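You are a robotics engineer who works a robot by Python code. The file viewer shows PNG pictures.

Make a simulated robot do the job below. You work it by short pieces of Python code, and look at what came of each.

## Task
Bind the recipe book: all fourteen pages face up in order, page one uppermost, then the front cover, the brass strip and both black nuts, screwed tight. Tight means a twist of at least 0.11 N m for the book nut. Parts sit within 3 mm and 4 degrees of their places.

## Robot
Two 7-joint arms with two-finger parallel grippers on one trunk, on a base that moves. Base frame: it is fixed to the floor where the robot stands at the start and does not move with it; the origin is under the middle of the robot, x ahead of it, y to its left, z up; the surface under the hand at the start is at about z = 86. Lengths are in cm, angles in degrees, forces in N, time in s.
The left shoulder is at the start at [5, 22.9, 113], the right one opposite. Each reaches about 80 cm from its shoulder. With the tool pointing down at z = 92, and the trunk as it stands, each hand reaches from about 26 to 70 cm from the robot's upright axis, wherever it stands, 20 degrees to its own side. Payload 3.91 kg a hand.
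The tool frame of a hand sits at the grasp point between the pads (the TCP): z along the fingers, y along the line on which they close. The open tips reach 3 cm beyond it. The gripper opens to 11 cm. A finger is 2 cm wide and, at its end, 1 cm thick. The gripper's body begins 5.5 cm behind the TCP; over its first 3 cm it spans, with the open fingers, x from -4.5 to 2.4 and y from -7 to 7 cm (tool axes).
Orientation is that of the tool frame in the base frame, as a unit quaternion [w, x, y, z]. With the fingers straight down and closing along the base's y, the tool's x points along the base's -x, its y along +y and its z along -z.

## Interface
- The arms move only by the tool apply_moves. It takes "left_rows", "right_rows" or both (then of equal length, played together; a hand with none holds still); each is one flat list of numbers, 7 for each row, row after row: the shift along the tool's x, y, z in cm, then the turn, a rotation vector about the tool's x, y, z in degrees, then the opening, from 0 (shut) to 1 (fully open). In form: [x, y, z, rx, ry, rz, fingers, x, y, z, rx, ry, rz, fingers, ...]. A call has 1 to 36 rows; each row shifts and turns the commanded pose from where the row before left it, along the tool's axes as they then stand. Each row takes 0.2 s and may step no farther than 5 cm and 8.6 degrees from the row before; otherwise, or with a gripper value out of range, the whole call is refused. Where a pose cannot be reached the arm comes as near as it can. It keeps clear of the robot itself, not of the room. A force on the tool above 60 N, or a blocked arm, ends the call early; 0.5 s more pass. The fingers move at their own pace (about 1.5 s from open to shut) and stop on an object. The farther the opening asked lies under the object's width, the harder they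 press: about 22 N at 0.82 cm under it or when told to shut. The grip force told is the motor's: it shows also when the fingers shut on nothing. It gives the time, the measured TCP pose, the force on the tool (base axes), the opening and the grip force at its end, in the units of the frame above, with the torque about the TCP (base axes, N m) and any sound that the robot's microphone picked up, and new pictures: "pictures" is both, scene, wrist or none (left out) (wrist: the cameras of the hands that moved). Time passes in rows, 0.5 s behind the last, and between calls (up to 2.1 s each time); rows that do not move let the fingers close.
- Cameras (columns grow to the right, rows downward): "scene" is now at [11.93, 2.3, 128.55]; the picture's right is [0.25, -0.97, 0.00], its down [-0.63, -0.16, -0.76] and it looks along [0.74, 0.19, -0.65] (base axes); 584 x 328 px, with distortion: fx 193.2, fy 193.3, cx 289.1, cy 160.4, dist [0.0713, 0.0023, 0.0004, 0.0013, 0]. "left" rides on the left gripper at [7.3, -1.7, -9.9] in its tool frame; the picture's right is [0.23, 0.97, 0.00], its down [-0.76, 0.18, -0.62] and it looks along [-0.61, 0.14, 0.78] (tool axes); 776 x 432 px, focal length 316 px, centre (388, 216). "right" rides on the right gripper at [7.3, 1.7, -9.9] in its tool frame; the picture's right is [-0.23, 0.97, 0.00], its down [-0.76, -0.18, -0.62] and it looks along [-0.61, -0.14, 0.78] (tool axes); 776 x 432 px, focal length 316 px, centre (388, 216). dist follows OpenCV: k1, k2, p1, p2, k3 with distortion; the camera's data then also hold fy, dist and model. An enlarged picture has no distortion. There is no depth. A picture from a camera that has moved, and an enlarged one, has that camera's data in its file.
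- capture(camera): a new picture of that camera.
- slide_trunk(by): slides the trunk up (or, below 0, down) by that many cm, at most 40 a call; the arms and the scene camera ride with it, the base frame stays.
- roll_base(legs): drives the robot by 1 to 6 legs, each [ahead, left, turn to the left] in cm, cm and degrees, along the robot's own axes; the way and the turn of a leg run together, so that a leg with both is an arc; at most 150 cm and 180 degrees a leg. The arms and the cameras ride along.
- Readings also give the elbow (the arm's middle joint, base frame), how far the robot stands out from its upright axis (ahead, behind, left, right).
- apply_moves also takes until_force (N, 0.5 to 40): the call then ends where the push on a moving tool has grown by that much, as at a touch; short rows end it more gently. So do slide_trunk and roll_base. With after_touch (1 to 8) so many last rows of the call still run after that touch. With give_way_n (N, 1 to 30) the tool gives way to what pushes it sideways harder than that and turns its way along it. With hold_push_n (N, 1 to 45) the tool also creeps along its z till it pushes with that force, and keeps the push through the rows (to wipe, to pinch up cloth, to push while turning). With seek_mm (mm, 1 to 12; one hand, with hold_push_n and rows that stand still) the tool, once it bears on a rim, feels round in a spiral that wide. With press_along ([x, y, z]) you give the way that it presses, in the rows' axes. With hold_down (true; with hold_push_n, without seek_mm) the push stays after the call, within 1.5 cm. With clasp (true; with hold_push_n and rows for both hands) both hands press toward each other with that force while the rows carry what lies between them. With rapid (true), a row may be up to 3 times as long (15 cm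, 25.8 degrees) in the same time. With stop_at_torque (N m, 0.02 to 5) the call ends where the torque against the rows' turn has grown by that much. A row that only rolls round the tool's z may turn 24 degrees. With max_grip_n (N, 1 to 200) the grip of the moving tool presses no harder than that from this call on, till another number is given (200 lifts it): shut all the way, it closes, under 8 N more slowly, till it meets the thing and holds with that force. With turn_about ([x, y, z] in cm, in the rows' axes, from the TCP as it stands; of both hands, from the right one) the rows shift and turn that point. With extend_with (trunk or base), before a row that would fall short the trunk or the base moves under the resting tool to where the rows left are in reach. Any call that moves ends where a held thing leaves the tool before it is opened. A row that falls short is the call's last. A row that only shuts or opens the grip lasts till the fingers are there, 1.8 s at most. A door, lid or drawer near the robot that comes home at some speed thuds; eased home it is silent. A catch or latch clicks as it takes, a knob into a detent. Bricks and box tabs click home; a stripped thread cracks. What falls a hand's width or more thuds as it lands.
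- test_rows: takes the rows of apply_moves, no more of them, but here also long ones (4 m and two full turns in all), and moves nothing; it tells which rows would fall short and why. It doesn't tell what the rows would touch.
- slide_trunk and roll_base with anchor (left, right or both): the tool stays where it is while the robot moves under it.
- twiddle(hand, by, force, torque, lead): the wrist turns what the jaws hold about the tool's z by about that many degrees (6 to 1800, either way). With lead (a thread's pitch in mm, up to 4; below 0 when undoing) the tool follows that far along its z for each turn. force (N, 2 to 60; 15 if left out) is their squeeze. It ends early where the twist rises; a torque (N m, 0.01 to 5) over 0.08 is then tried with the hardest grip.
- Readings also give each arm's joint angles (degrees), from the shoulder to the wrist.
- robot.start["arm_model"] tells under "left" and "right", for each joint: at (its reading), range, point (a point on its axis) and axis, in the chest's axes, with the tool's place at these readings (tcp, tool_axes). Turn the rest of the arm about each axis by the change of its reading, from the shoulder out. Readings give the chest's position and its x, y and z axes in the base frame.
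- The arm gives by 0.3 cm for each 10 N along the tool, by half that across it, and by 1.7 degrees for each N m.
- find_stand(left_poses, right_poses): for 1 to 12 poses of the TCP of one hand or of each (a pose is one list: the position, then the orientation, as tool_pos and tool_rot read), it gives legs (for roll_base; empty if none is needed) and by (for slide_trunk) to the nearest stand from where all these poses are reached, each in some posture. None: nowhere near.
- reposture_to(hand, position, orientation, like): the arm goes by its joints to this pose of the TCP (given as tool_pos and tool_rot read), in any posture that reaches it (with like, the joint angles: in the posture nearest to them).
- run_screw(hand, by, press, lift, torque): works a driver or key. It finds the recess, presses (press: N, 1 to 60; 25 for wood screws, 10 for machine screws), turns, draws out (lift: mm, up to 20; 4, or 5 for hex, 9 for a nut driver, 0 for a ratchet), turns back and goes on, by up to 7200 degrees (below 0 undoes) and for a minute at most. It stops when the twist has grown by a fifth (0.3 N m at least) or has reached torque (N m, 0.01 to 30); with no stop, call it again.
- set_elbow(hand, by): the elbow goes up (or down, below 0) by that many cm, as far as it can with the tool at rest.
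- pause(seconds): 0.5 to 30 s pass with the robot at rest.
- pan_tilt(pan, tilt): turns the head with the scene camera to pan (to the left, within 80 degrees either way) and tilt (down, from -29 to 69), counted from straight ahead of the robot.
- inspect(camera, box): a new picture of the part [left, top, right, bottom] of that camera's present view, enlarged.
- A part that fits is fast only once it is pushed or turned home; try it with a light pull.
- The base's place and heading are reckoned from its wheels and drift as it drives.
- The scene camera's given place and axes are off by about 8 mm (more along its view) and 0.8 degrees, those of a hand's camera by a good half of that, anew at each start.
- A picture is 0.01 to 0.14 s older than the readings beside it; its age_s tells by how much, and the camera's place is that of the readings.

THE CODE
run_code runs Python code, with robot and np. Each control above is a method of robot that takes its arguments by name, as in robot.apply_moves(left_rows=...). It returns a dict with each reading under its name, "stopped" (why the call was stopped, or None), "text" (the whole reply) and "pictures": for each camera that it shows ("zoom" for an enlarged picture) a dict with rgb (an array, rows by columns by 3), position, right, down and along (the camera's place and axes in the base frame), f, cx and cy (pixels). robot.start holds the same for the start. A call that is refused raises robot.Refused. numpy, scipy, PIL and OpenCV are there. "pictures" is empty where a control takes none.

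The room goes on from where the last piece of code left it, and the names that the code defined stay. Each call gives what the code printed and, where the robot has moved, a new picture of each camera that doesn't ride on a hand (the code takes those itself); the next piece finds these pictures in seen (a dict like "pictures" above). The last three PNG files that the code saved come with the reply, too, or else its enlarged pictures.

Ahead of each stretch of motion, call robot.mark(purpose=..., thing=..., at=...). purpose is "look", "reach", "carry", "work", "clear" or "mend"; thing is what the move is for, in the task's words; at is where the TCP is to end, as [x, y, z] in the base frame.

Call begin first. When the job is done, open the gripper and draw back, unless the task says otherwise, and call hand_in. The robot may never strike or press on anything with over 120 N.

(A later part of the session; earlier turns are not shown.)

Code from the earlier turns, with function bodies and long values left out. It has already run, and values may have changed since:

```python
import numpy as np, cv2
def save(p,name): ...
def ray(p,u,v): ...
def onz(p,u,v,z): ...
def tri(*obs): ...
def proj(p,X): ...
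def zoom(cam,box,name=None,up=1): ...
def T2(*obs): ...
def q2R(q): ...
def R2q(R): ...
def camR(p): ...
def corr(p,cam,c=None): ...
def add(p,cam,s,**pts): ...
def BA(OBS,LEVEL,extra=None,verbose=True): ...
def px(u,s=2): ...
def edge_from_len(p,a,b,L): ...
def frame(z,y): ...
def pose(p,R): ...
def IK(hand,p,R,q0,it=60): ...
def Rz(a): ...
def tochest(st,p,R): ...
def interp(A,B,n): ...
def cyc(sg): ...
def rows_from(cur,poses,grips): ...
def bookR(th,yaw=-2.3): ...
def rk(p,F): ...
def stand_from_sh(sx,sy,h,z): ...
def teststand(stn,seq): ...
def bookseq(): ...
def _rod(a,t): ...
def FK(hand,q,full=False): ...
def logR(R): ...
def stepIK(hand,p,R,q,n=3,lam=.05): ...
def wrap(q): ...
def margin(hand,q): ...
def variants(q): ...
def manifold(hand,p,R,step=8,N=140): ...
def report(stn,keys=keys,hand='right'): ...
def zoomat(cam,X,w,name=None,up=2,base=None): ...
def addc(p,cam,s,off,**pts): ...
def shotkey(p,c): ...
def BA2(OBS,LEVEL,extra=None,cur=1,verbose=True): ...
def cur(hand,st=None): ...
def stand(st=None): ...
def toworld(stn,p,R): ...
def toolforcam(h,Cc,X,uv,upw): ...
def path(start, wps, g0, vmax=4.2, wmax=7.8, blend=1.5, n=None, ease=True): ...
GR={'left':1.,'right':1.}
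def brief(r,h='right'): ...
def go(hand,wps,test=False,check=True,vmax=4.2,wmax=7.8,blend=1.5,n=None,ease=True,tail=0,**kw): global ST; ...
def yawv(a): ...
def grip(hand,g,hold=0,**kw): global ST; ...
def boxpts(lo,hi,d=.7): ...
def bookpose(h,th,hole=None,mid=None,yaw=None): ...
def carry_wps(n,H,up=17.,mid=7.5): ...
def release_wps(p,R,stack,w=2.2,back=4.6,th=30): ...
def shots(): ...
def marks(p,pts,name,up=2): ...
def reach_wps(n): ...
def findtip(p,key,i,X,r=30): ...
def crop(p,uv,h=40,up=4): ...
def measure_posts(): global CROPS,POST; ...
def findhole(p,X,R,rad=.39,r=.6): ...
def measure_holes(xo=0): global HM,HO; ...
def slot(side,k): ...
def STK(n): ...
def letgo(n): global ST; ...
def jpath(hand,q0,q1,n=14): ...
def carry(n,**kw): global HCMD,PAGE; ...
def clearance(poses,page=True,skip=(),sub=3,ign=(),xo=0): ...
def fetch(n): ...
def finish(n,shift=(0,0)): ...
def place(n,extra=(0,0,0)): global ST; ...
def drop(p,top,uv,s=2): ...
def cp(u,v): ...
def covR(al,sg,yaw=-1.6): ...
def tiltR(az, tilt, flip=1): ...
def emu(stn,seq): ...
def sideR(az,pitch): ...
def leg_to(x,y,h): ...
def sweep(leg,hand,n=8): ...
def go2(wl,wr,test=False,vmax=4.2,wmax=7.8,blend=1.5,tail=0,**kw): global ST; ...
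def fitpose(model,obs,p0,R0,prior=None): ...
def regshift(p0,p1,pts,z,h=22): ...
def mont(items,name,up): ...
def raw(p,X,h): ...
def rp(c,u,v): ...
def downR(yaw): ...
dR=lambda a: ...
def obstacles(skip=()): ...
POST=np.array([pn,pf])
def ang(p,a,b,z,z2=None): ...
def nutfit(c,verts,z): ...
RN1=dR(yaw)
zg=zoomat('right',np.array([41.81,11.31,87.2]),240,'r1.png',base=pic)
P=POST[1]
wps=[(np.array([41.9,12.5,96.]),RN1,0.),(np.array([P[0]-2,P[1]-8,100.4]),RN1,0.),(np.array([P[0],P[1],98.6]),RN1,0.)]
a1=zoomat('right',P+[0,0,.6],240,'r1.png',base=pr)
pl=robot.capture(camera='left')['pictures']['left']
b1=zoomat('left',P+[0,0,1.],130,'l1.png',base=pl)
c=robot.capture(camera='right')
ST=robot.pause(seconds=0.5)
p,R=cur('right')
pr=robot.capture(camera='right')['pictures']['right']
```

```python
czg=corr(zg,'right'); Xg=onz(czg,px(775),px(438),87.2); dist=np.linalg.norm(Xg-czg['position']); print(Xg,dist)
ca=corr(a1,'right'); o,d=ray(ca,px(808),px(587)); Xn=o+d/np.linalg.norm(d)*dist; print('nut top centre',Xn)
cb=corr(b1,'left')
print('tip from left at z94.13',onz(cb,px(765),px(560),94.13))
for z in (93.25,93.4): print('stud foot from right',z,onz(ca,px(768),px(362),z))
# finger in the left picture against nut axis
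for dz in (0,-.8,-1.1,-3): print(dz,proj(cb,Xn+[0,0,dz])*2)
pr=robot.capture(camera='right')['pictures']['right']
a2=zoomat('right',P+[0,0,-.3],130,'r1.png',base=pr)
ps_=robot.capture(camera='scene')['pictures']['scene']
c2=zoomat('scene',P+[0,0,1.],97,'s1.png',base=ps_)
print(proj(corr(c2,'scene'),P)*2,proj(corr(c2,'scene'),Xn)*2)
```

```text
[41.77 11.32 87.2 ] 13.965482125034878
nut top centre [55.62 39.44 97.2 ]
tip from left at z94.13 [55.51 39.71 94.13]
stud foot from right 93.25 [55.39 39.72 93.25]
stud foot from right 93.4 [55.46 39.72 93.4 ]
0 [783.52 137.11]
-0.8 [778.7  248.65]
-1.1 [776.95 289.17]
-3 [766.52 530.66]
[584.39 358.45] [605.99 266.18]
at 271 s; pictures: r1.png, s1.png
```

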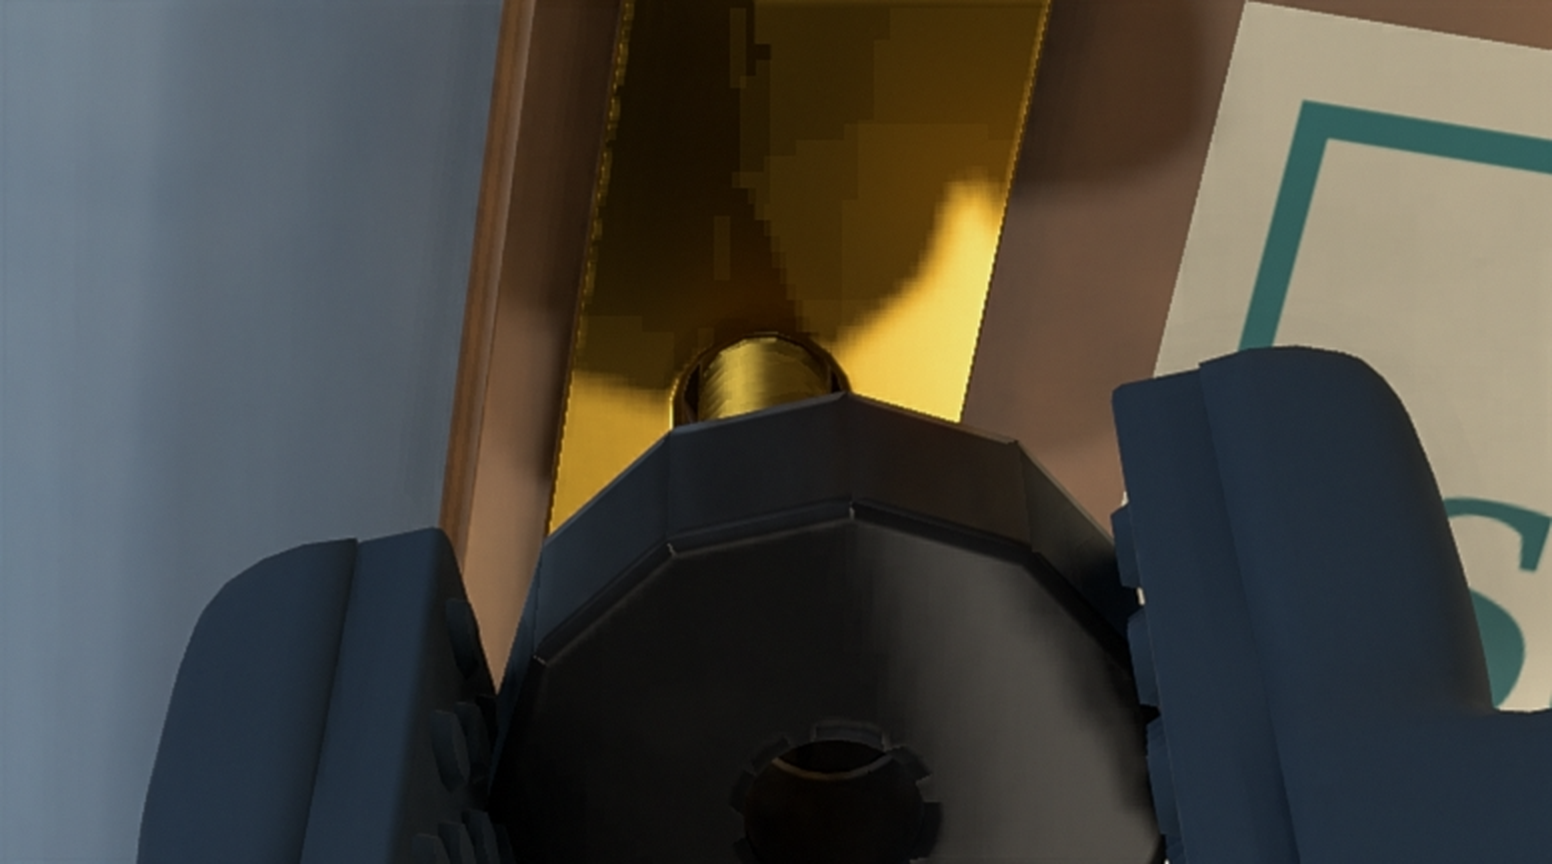

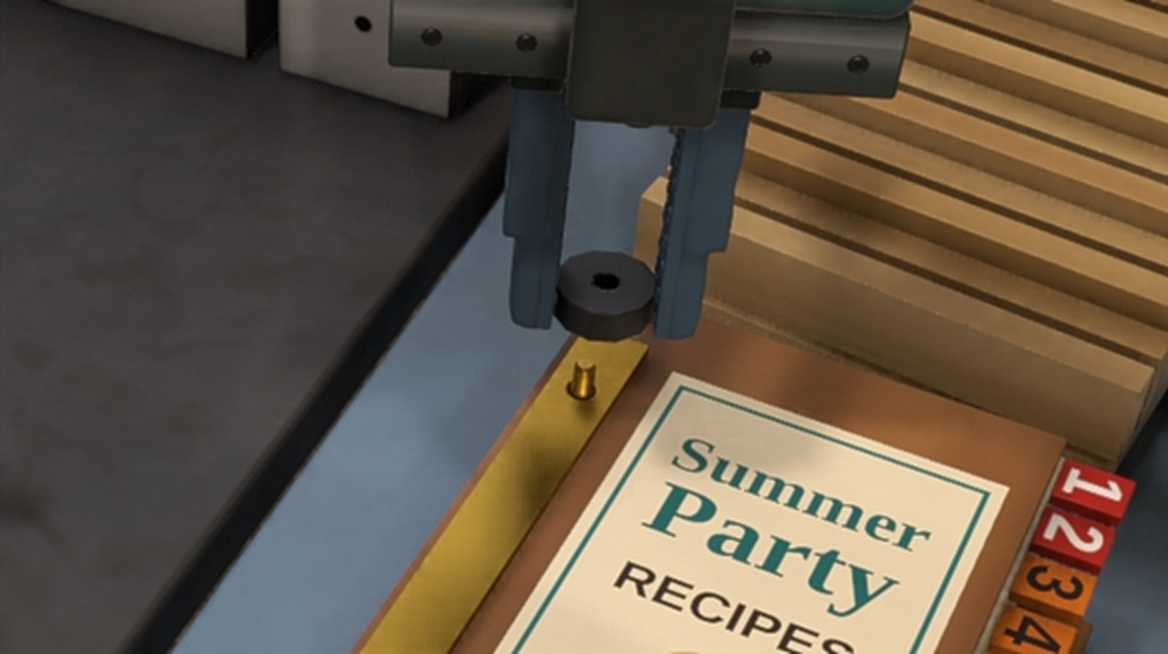

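```python
cc=corr(c2,'scene')
offS=np.array([586,363])-proj(cc,P)*2
offL=np.array([765,560])-proj(cb,P)*2
print(offS,offL)
def nutverts(X,yaw,r=1.27):
    a=np.radians(yaw+15+30*np.arange(12)); return X+np.c_[r*np.cos(a),r*np.sin(a),0*a]
for X in (Xn,np.array([55.5,39.56,97.02]),np.array([55.5,39.45,97.02])):
    print(X,'scene',proj(cc,X)*2+offS,'right',proj(ca,X)*2)
    V=nutverts(X,19.8)
    for k in (4,5,6,7):
        print('  ',k,np.round(proj(cb,V[k])*2+offL),np.round(proj(cb,V[k]-[0,0,.8])*2+offL))
```

```text
[1.61 4.55] [-3.8   1.02]
[55.62 39.44 97.2 ] scene [607.59 270.73] right [807.5 586.5]
   4 [897. 221.] [889. 332.]
   5 [947. 190.] [938. 301.]
   6 [951. 147.] [943. 256.]
   7 [911. 102.] [903. 212.]
[55.5  39.56 97.02] scene [600.67 277.88] right [787.81 585.91]
   4 [904. 259.] [896. 369.]
   5 [954. 228.] [945. 337.]
   6 [958. 184.] [950. 293.]
   7 [918. 139.] [910. 248.]
[55.5  39.45 97.02] scene [604.82 279.12] right [803.62 587.61]
   4 [910. 253.] [902. 363.]
   5 [960. 222.] [951. 331.]
   6 [964. 178.] [955. 287.]
   7 [924. 133.] [916. 242.]
at 271 s; pictures: none, as the robot has not moved
```

```python
robot.mark(purpose='carry',thing='first black nut',at=[55.5,39.82,97.3])
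go('right',[(np.array([55.5,39.82,97.75]),RN1,0.)],tail=2)
def look3(P,tag=''):
    pr=robot.capture(camera='right')['pictures']['right']; a=zoomat('right',P+[0,0,.6],200,'r1.png',base=pr)
    pl=robot.capture(camera='left')['pictures']['left']; b=zoomat('left',P+[0,0,.3],130,'l1.png',base=pl)
    ps_=robot.capture(camera='scene')['pictures']['scene']; c=zoomat('scene',P+[0,0,.5],97,'s1.png',base=ps_)
    return corr(a,'right'),corr(b,'left'),corr(c,'scene')
ca,cb,cc=look3(P)
print('post',proj(ca,P)*2,proj(cb,P)*2+offL,proj(cc,P)*2+offS)
X=P+[0,0,1.5]
print('nut if centred, top 1.5 over tip',proj(ca,X)*2,proj(cc,X)*2+offS)
V=nutverts(X,19.8)
for k in (4,5,6,7): print('  ',k,np.round(proj(cb,V[k])*2+offL),np.round(proj(cb,V[k]-[0,0,.9])*2+offL))
```

```text
right t 271.6 pos [55.41, 39.78, 97.75] F [-0.3, -0.4, -0.2] T [0.01, 0.02, -0.01] w 2.4 ff 22.0 q [  96.   19. -105.   70.  100.  -79. -122.] cz 119.42 stopped None
   > right joints allow a turn about the tool's z of: [300.0, -50.0]
post [770.6 383.4] [764.62 470.29] [585.64 345.8 ]
nut if centred, top 1.5 over tip [774.92 510.18] [590.91 301.07]
   4 [885. 365.] [877. 479.]
   5 [934. 332.] [925. 446.]
   6 [938. 287.] [929. 401.]
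   7 [900. 242.] [892. 355.]
at 272 s; pictures: scene, r1.png, l1.png, s1.png
```

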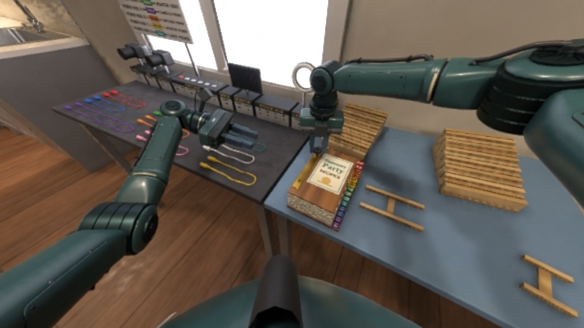

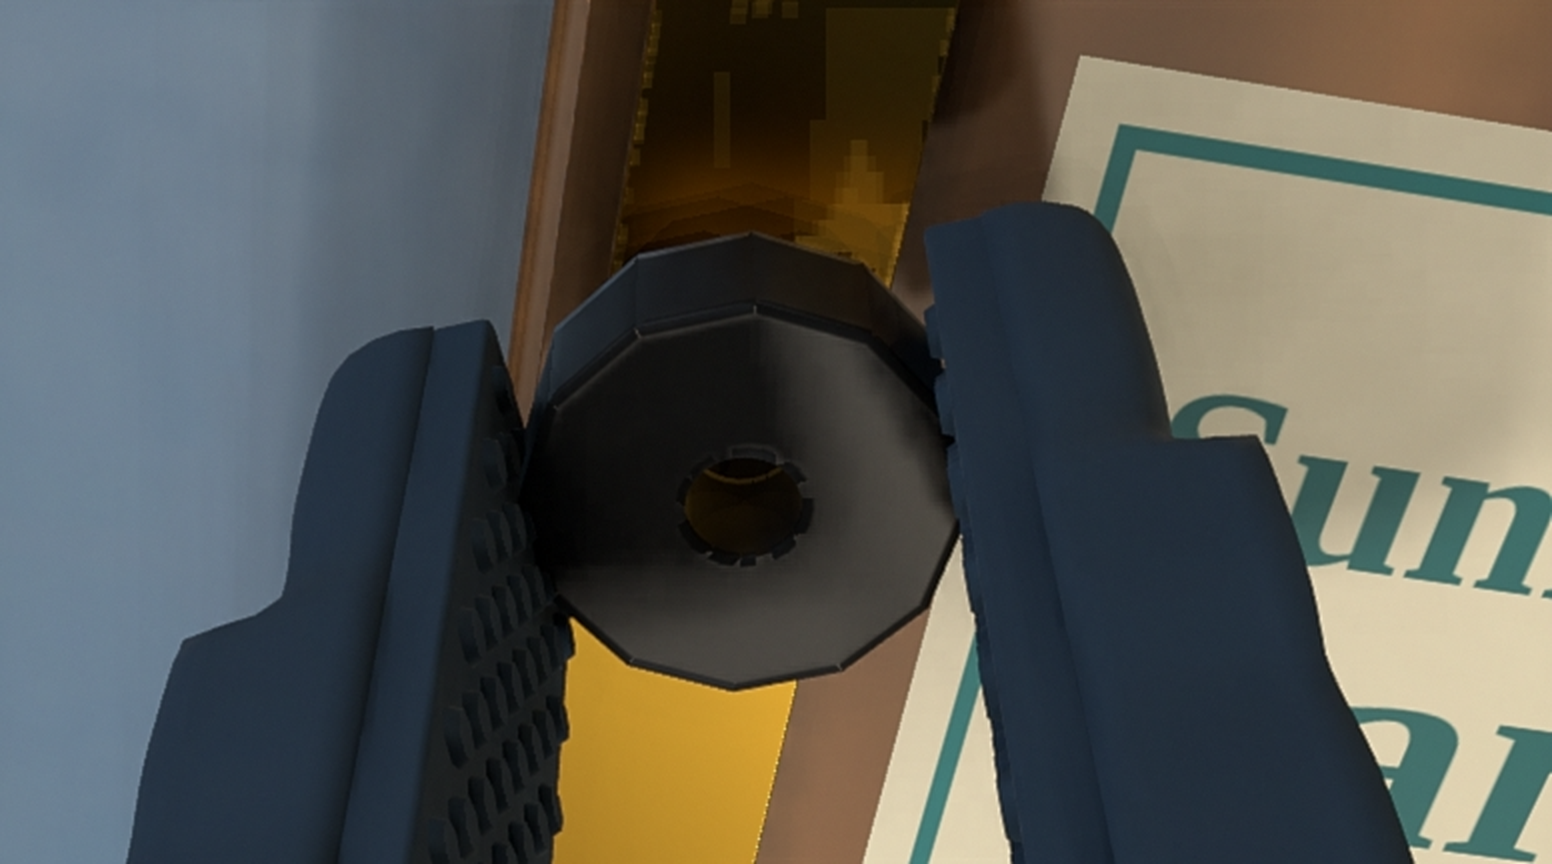

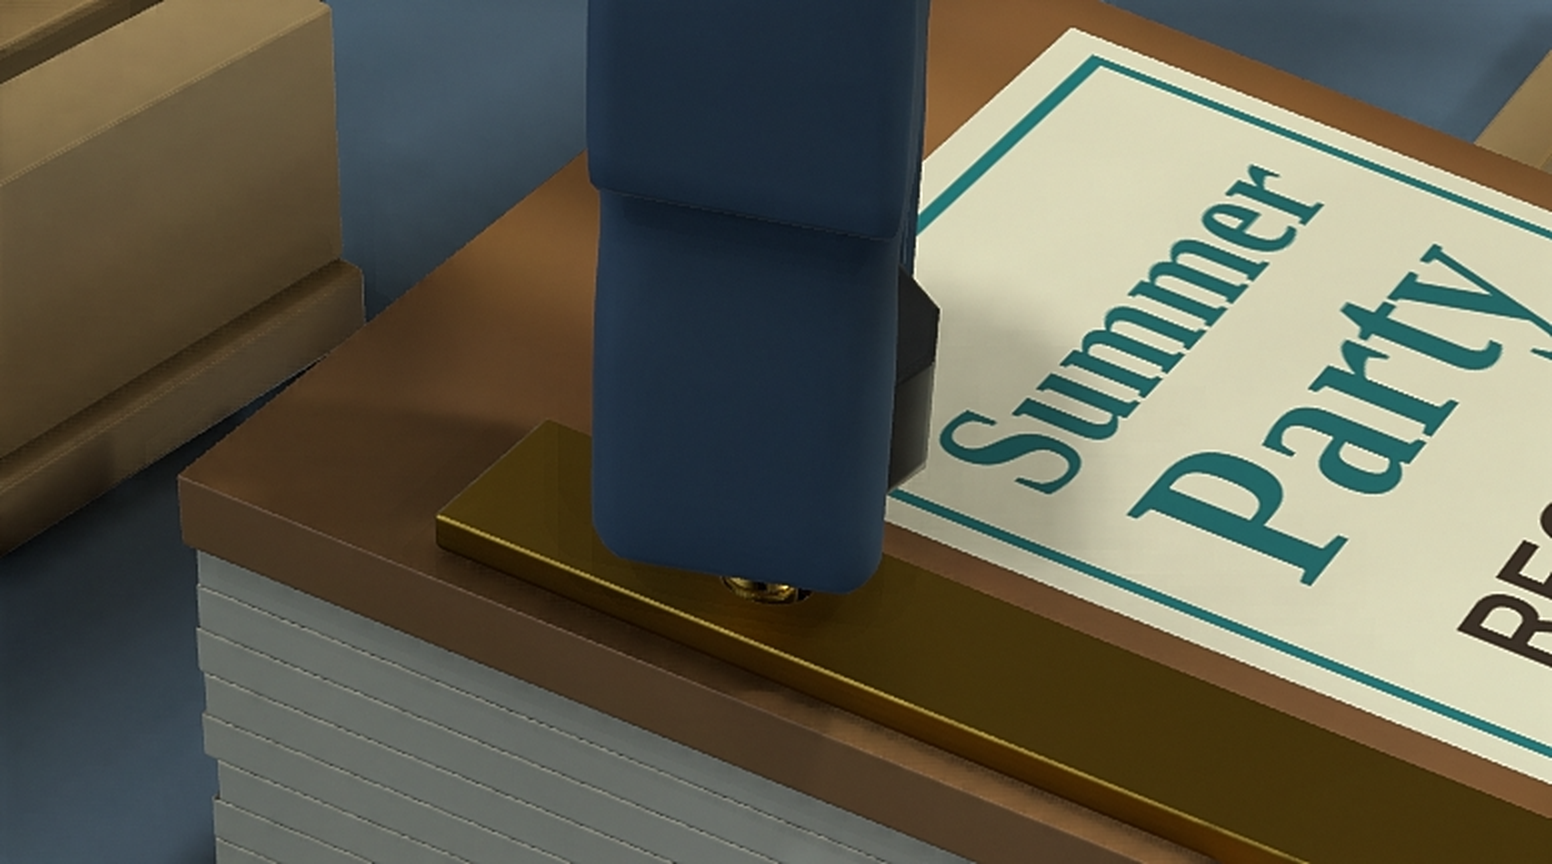

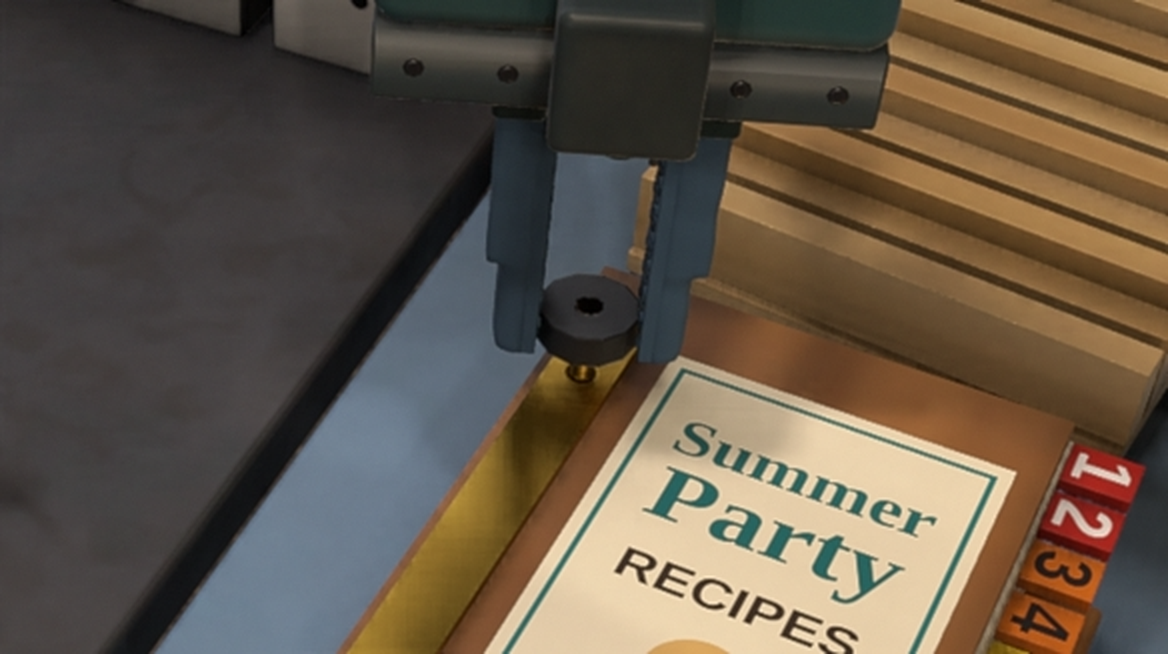

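```python
robot.mark(purpose='carry',thing='first black nut',at=[55.41,39.78,97.2])
ST=robot.apply_moves(right_rows=[0,0,.15,0,0,0,0]*7,until_force=3); brief(ST,'right')
ca,cb,cc=look3(P)
```

```text
right t 273.0 pos [55.4, 39.74, 97.2] F [-1.2, 0.5, 0.9] T [0.0, 0.01, -0.02] w 2.4 ff 22.0 q [  95.   19. -105.   69.  100.  -79. -122.] cz 119.41 stopped stopped in row 5 (right hand): the force on the tool changed by as much as was asked; the commanded pose now lies on the row's line, as far along as the tool got
   > right joints allow a turn about the tool's z of: [300.0, -50.0]
   > stopped in row 5 (right hand): the force on the tool changed by as much as was asked; the commanded pose now lies on the row's line, as far along as the tool got
at 273 s; pictures: scene, r1.png, l1.png, s1.png
```

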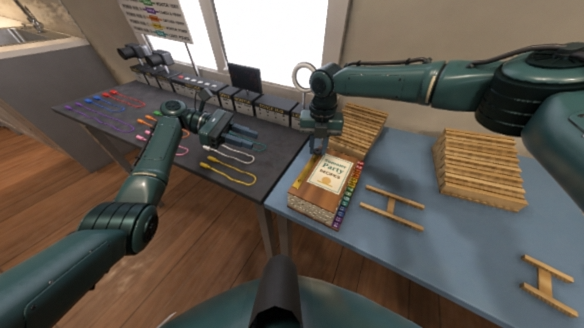

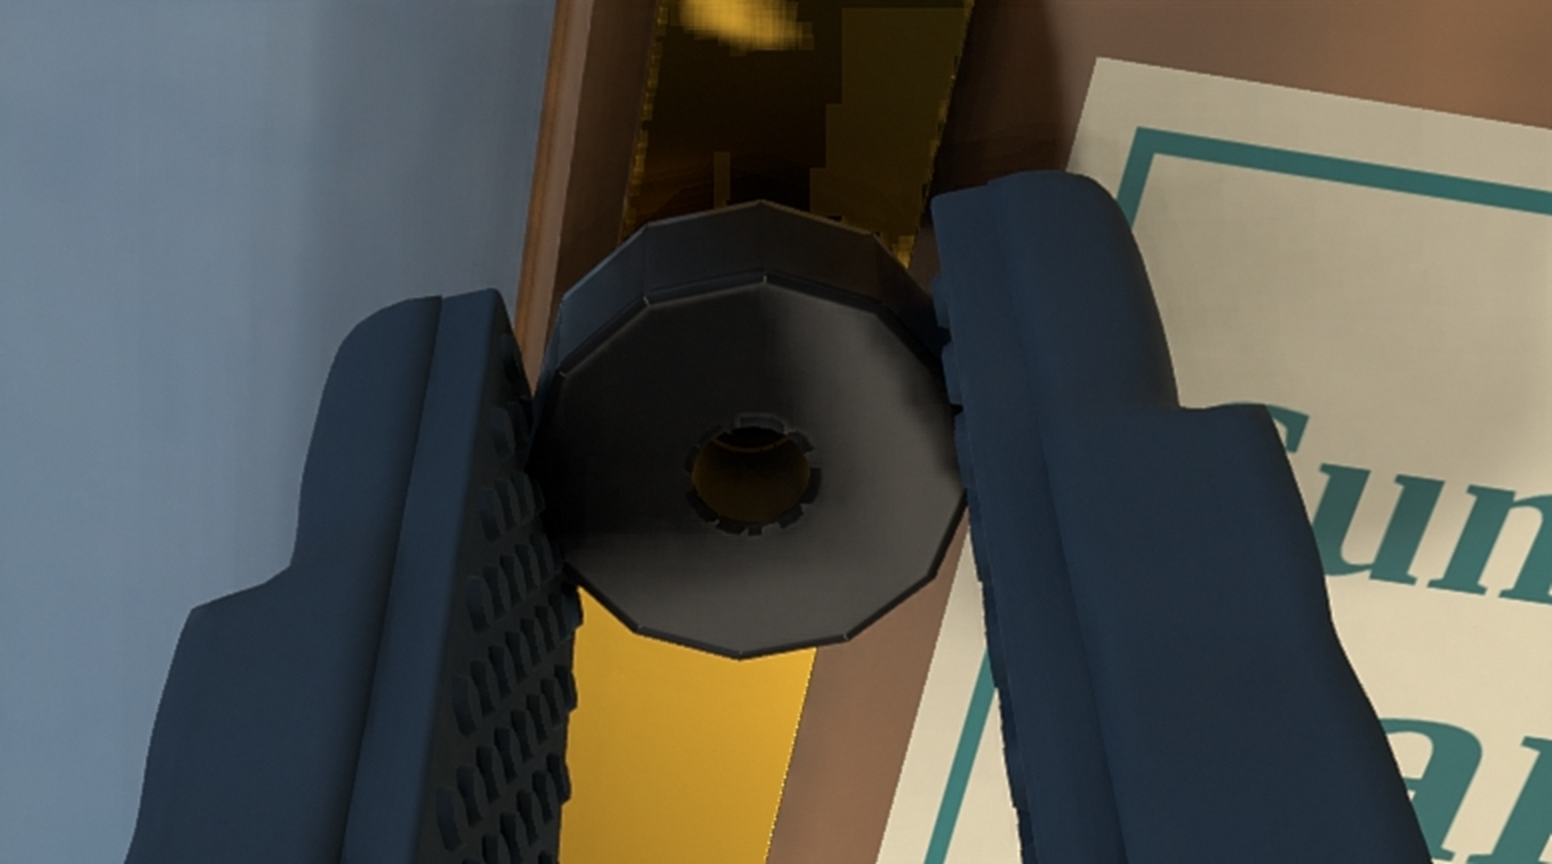

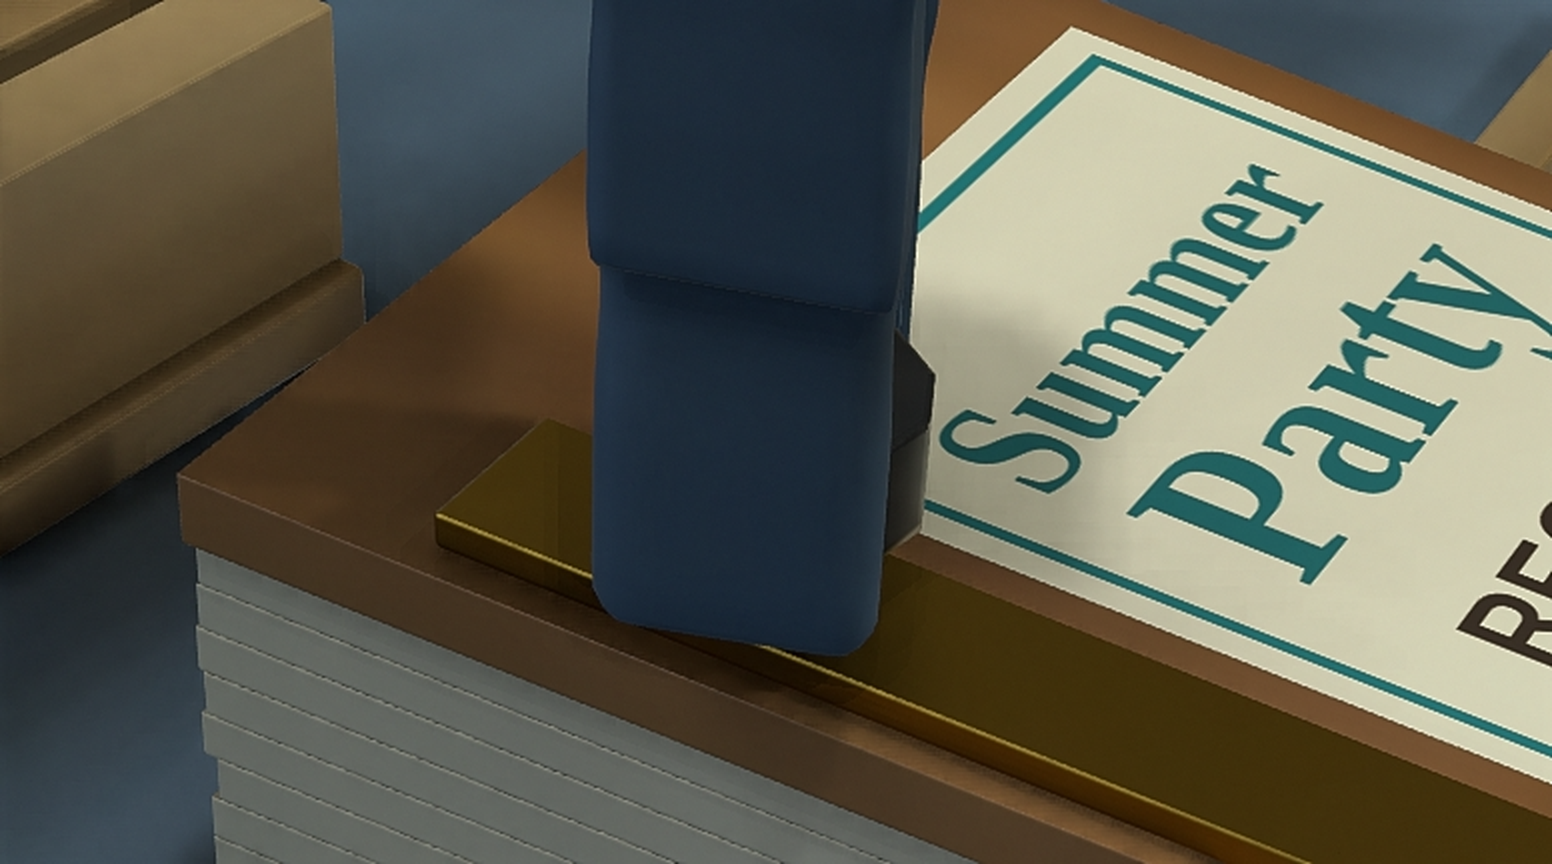

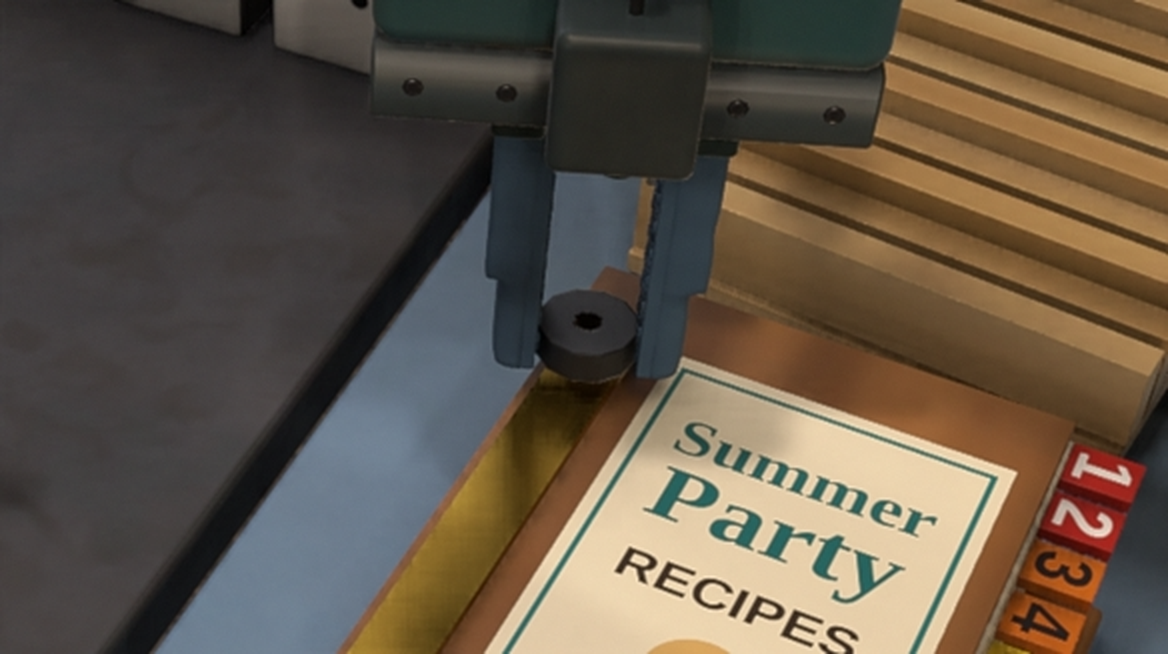

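```python
robot.mark(purpose='work',thing='first black nut',at=[55.4,39.74,97.1])
rows=[]
for a in [12]+[23]*11+[10]: rows+=[0,0,0,0,0,a,0]
print(robot.test_rows(right_rows=rows)['text'])
ST=robot.apply_moves(right_rows=rows,hold_push_n=4,stop_at_torque=0.18); brief(ST,'right')
ca,cb,cc=look3(P)
```

```text
every row is in reach
right t 276.4 pos [55.37, 39.73, 97.19] F [-0.8, 1.8, 2.8] T [0.01, 0.02, 0.02] w 2.41 ff 21.7 q [  92.   19. -101.   70.   95.  -81.  154.] cz 119.42 stopped None
   > right joints allow a turn about the tool's z of: [20.0, -320.0]
at 276 s; pictures: scene, r1.png, l1.png, s1.png
```

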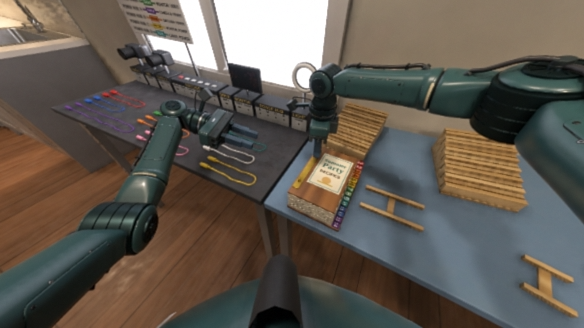

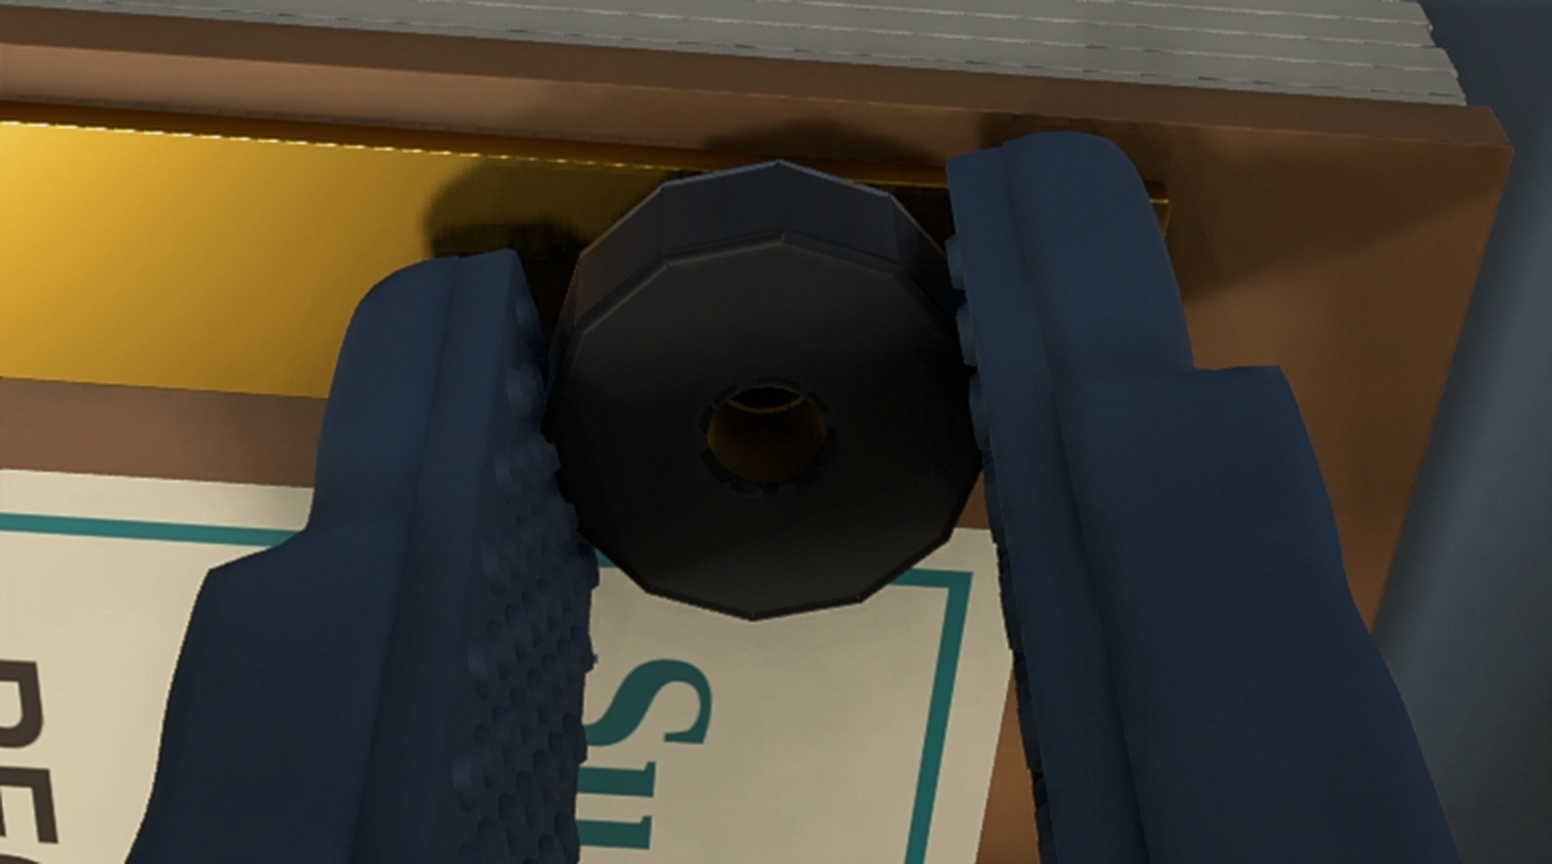

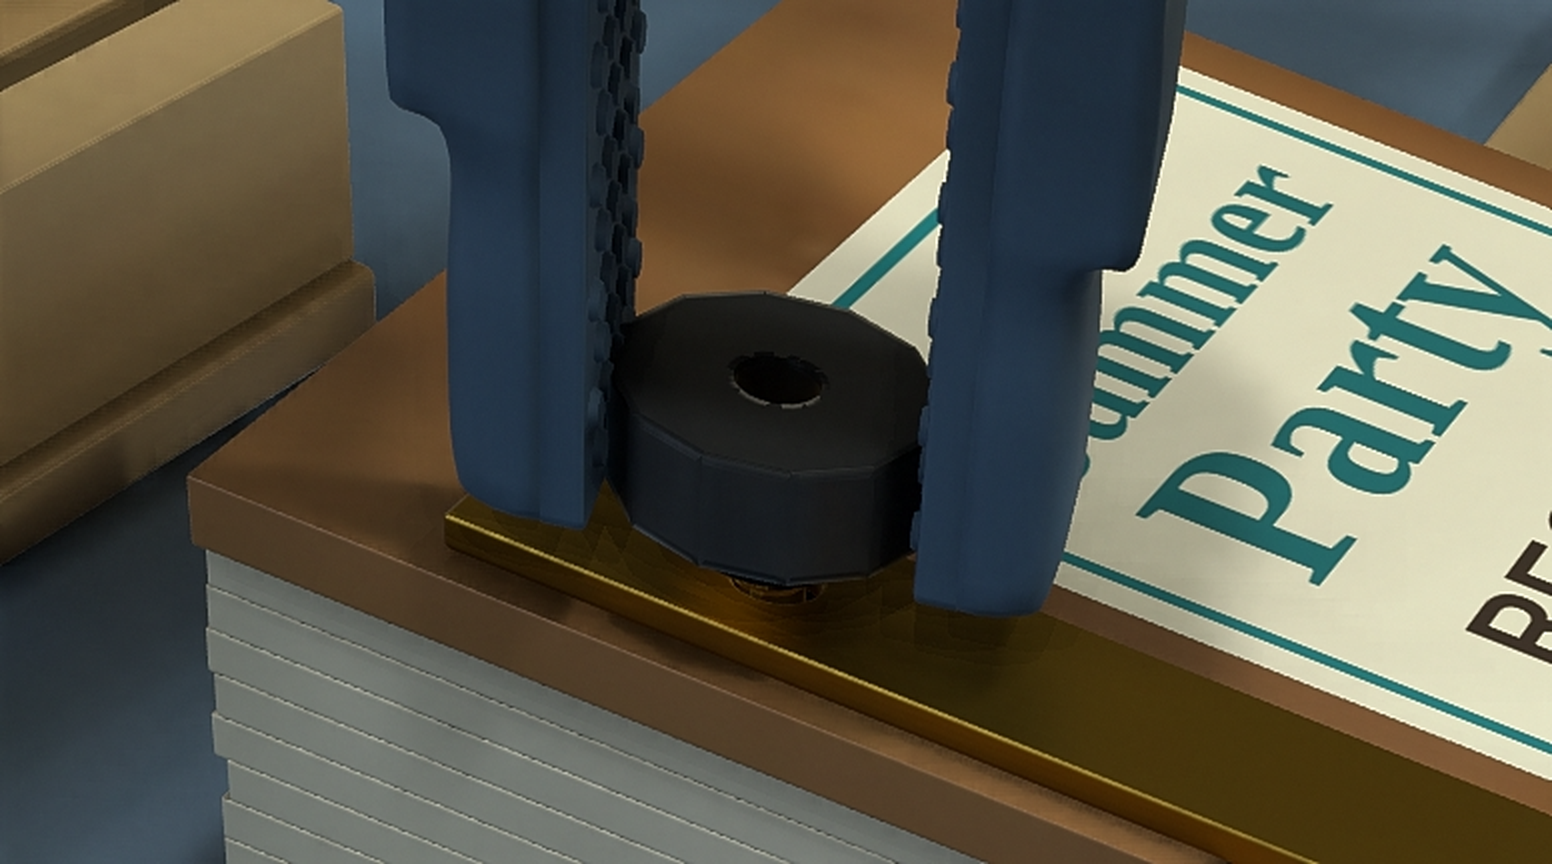

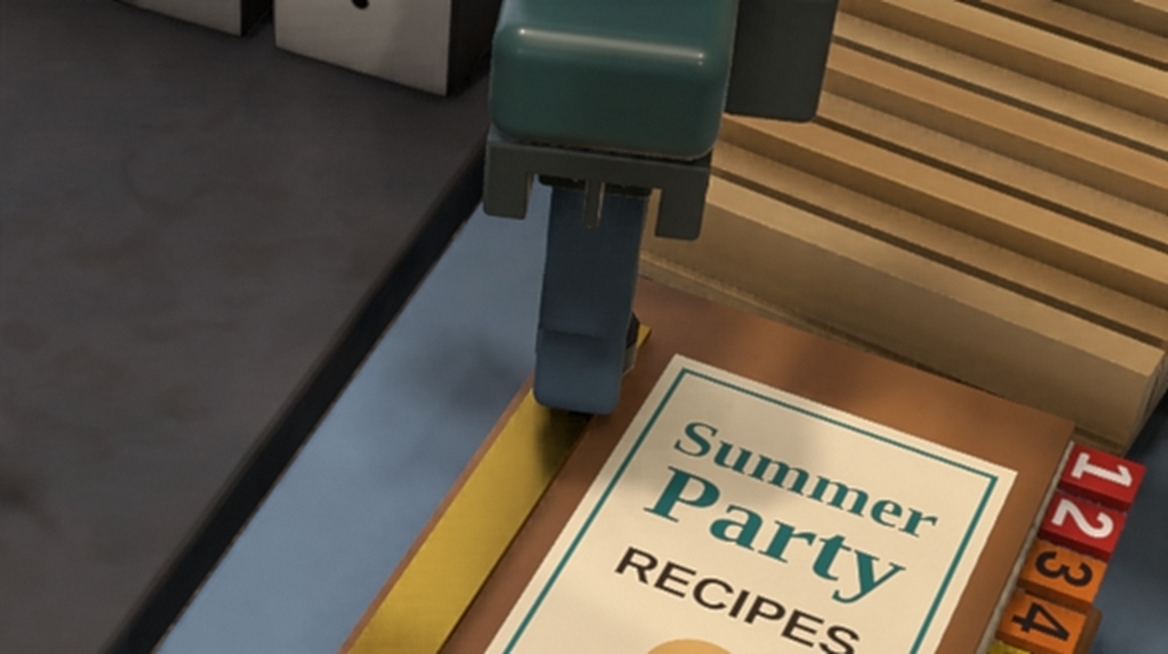

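```python
robot.mark(purpose='work',thing='first black nut',at=[55.37,39.73,96.8])
ST=robot.twiddle(hand='right',by=720,force=15,torque=0.17,lead=1.0); brief(ST,'right')
GR['right']=ST['right_gripper_width']/11
ca,cb,cc=look3(P)
```

```text
right t 320.8 pos [55.38, 39.77, 96.78] F [0.4, -0.7, -0.1] T [0.0, -0.02, 0.0] w 3.81 ff 0.0 q [  58.    6.  -36.   70.   37. -115.  140.] cz 119.41 stopped None
   > fingers rolled: 720.0
   > strokes: 5
at 321 s; pictures: scene, r1.png, l1.png, s1.png
```

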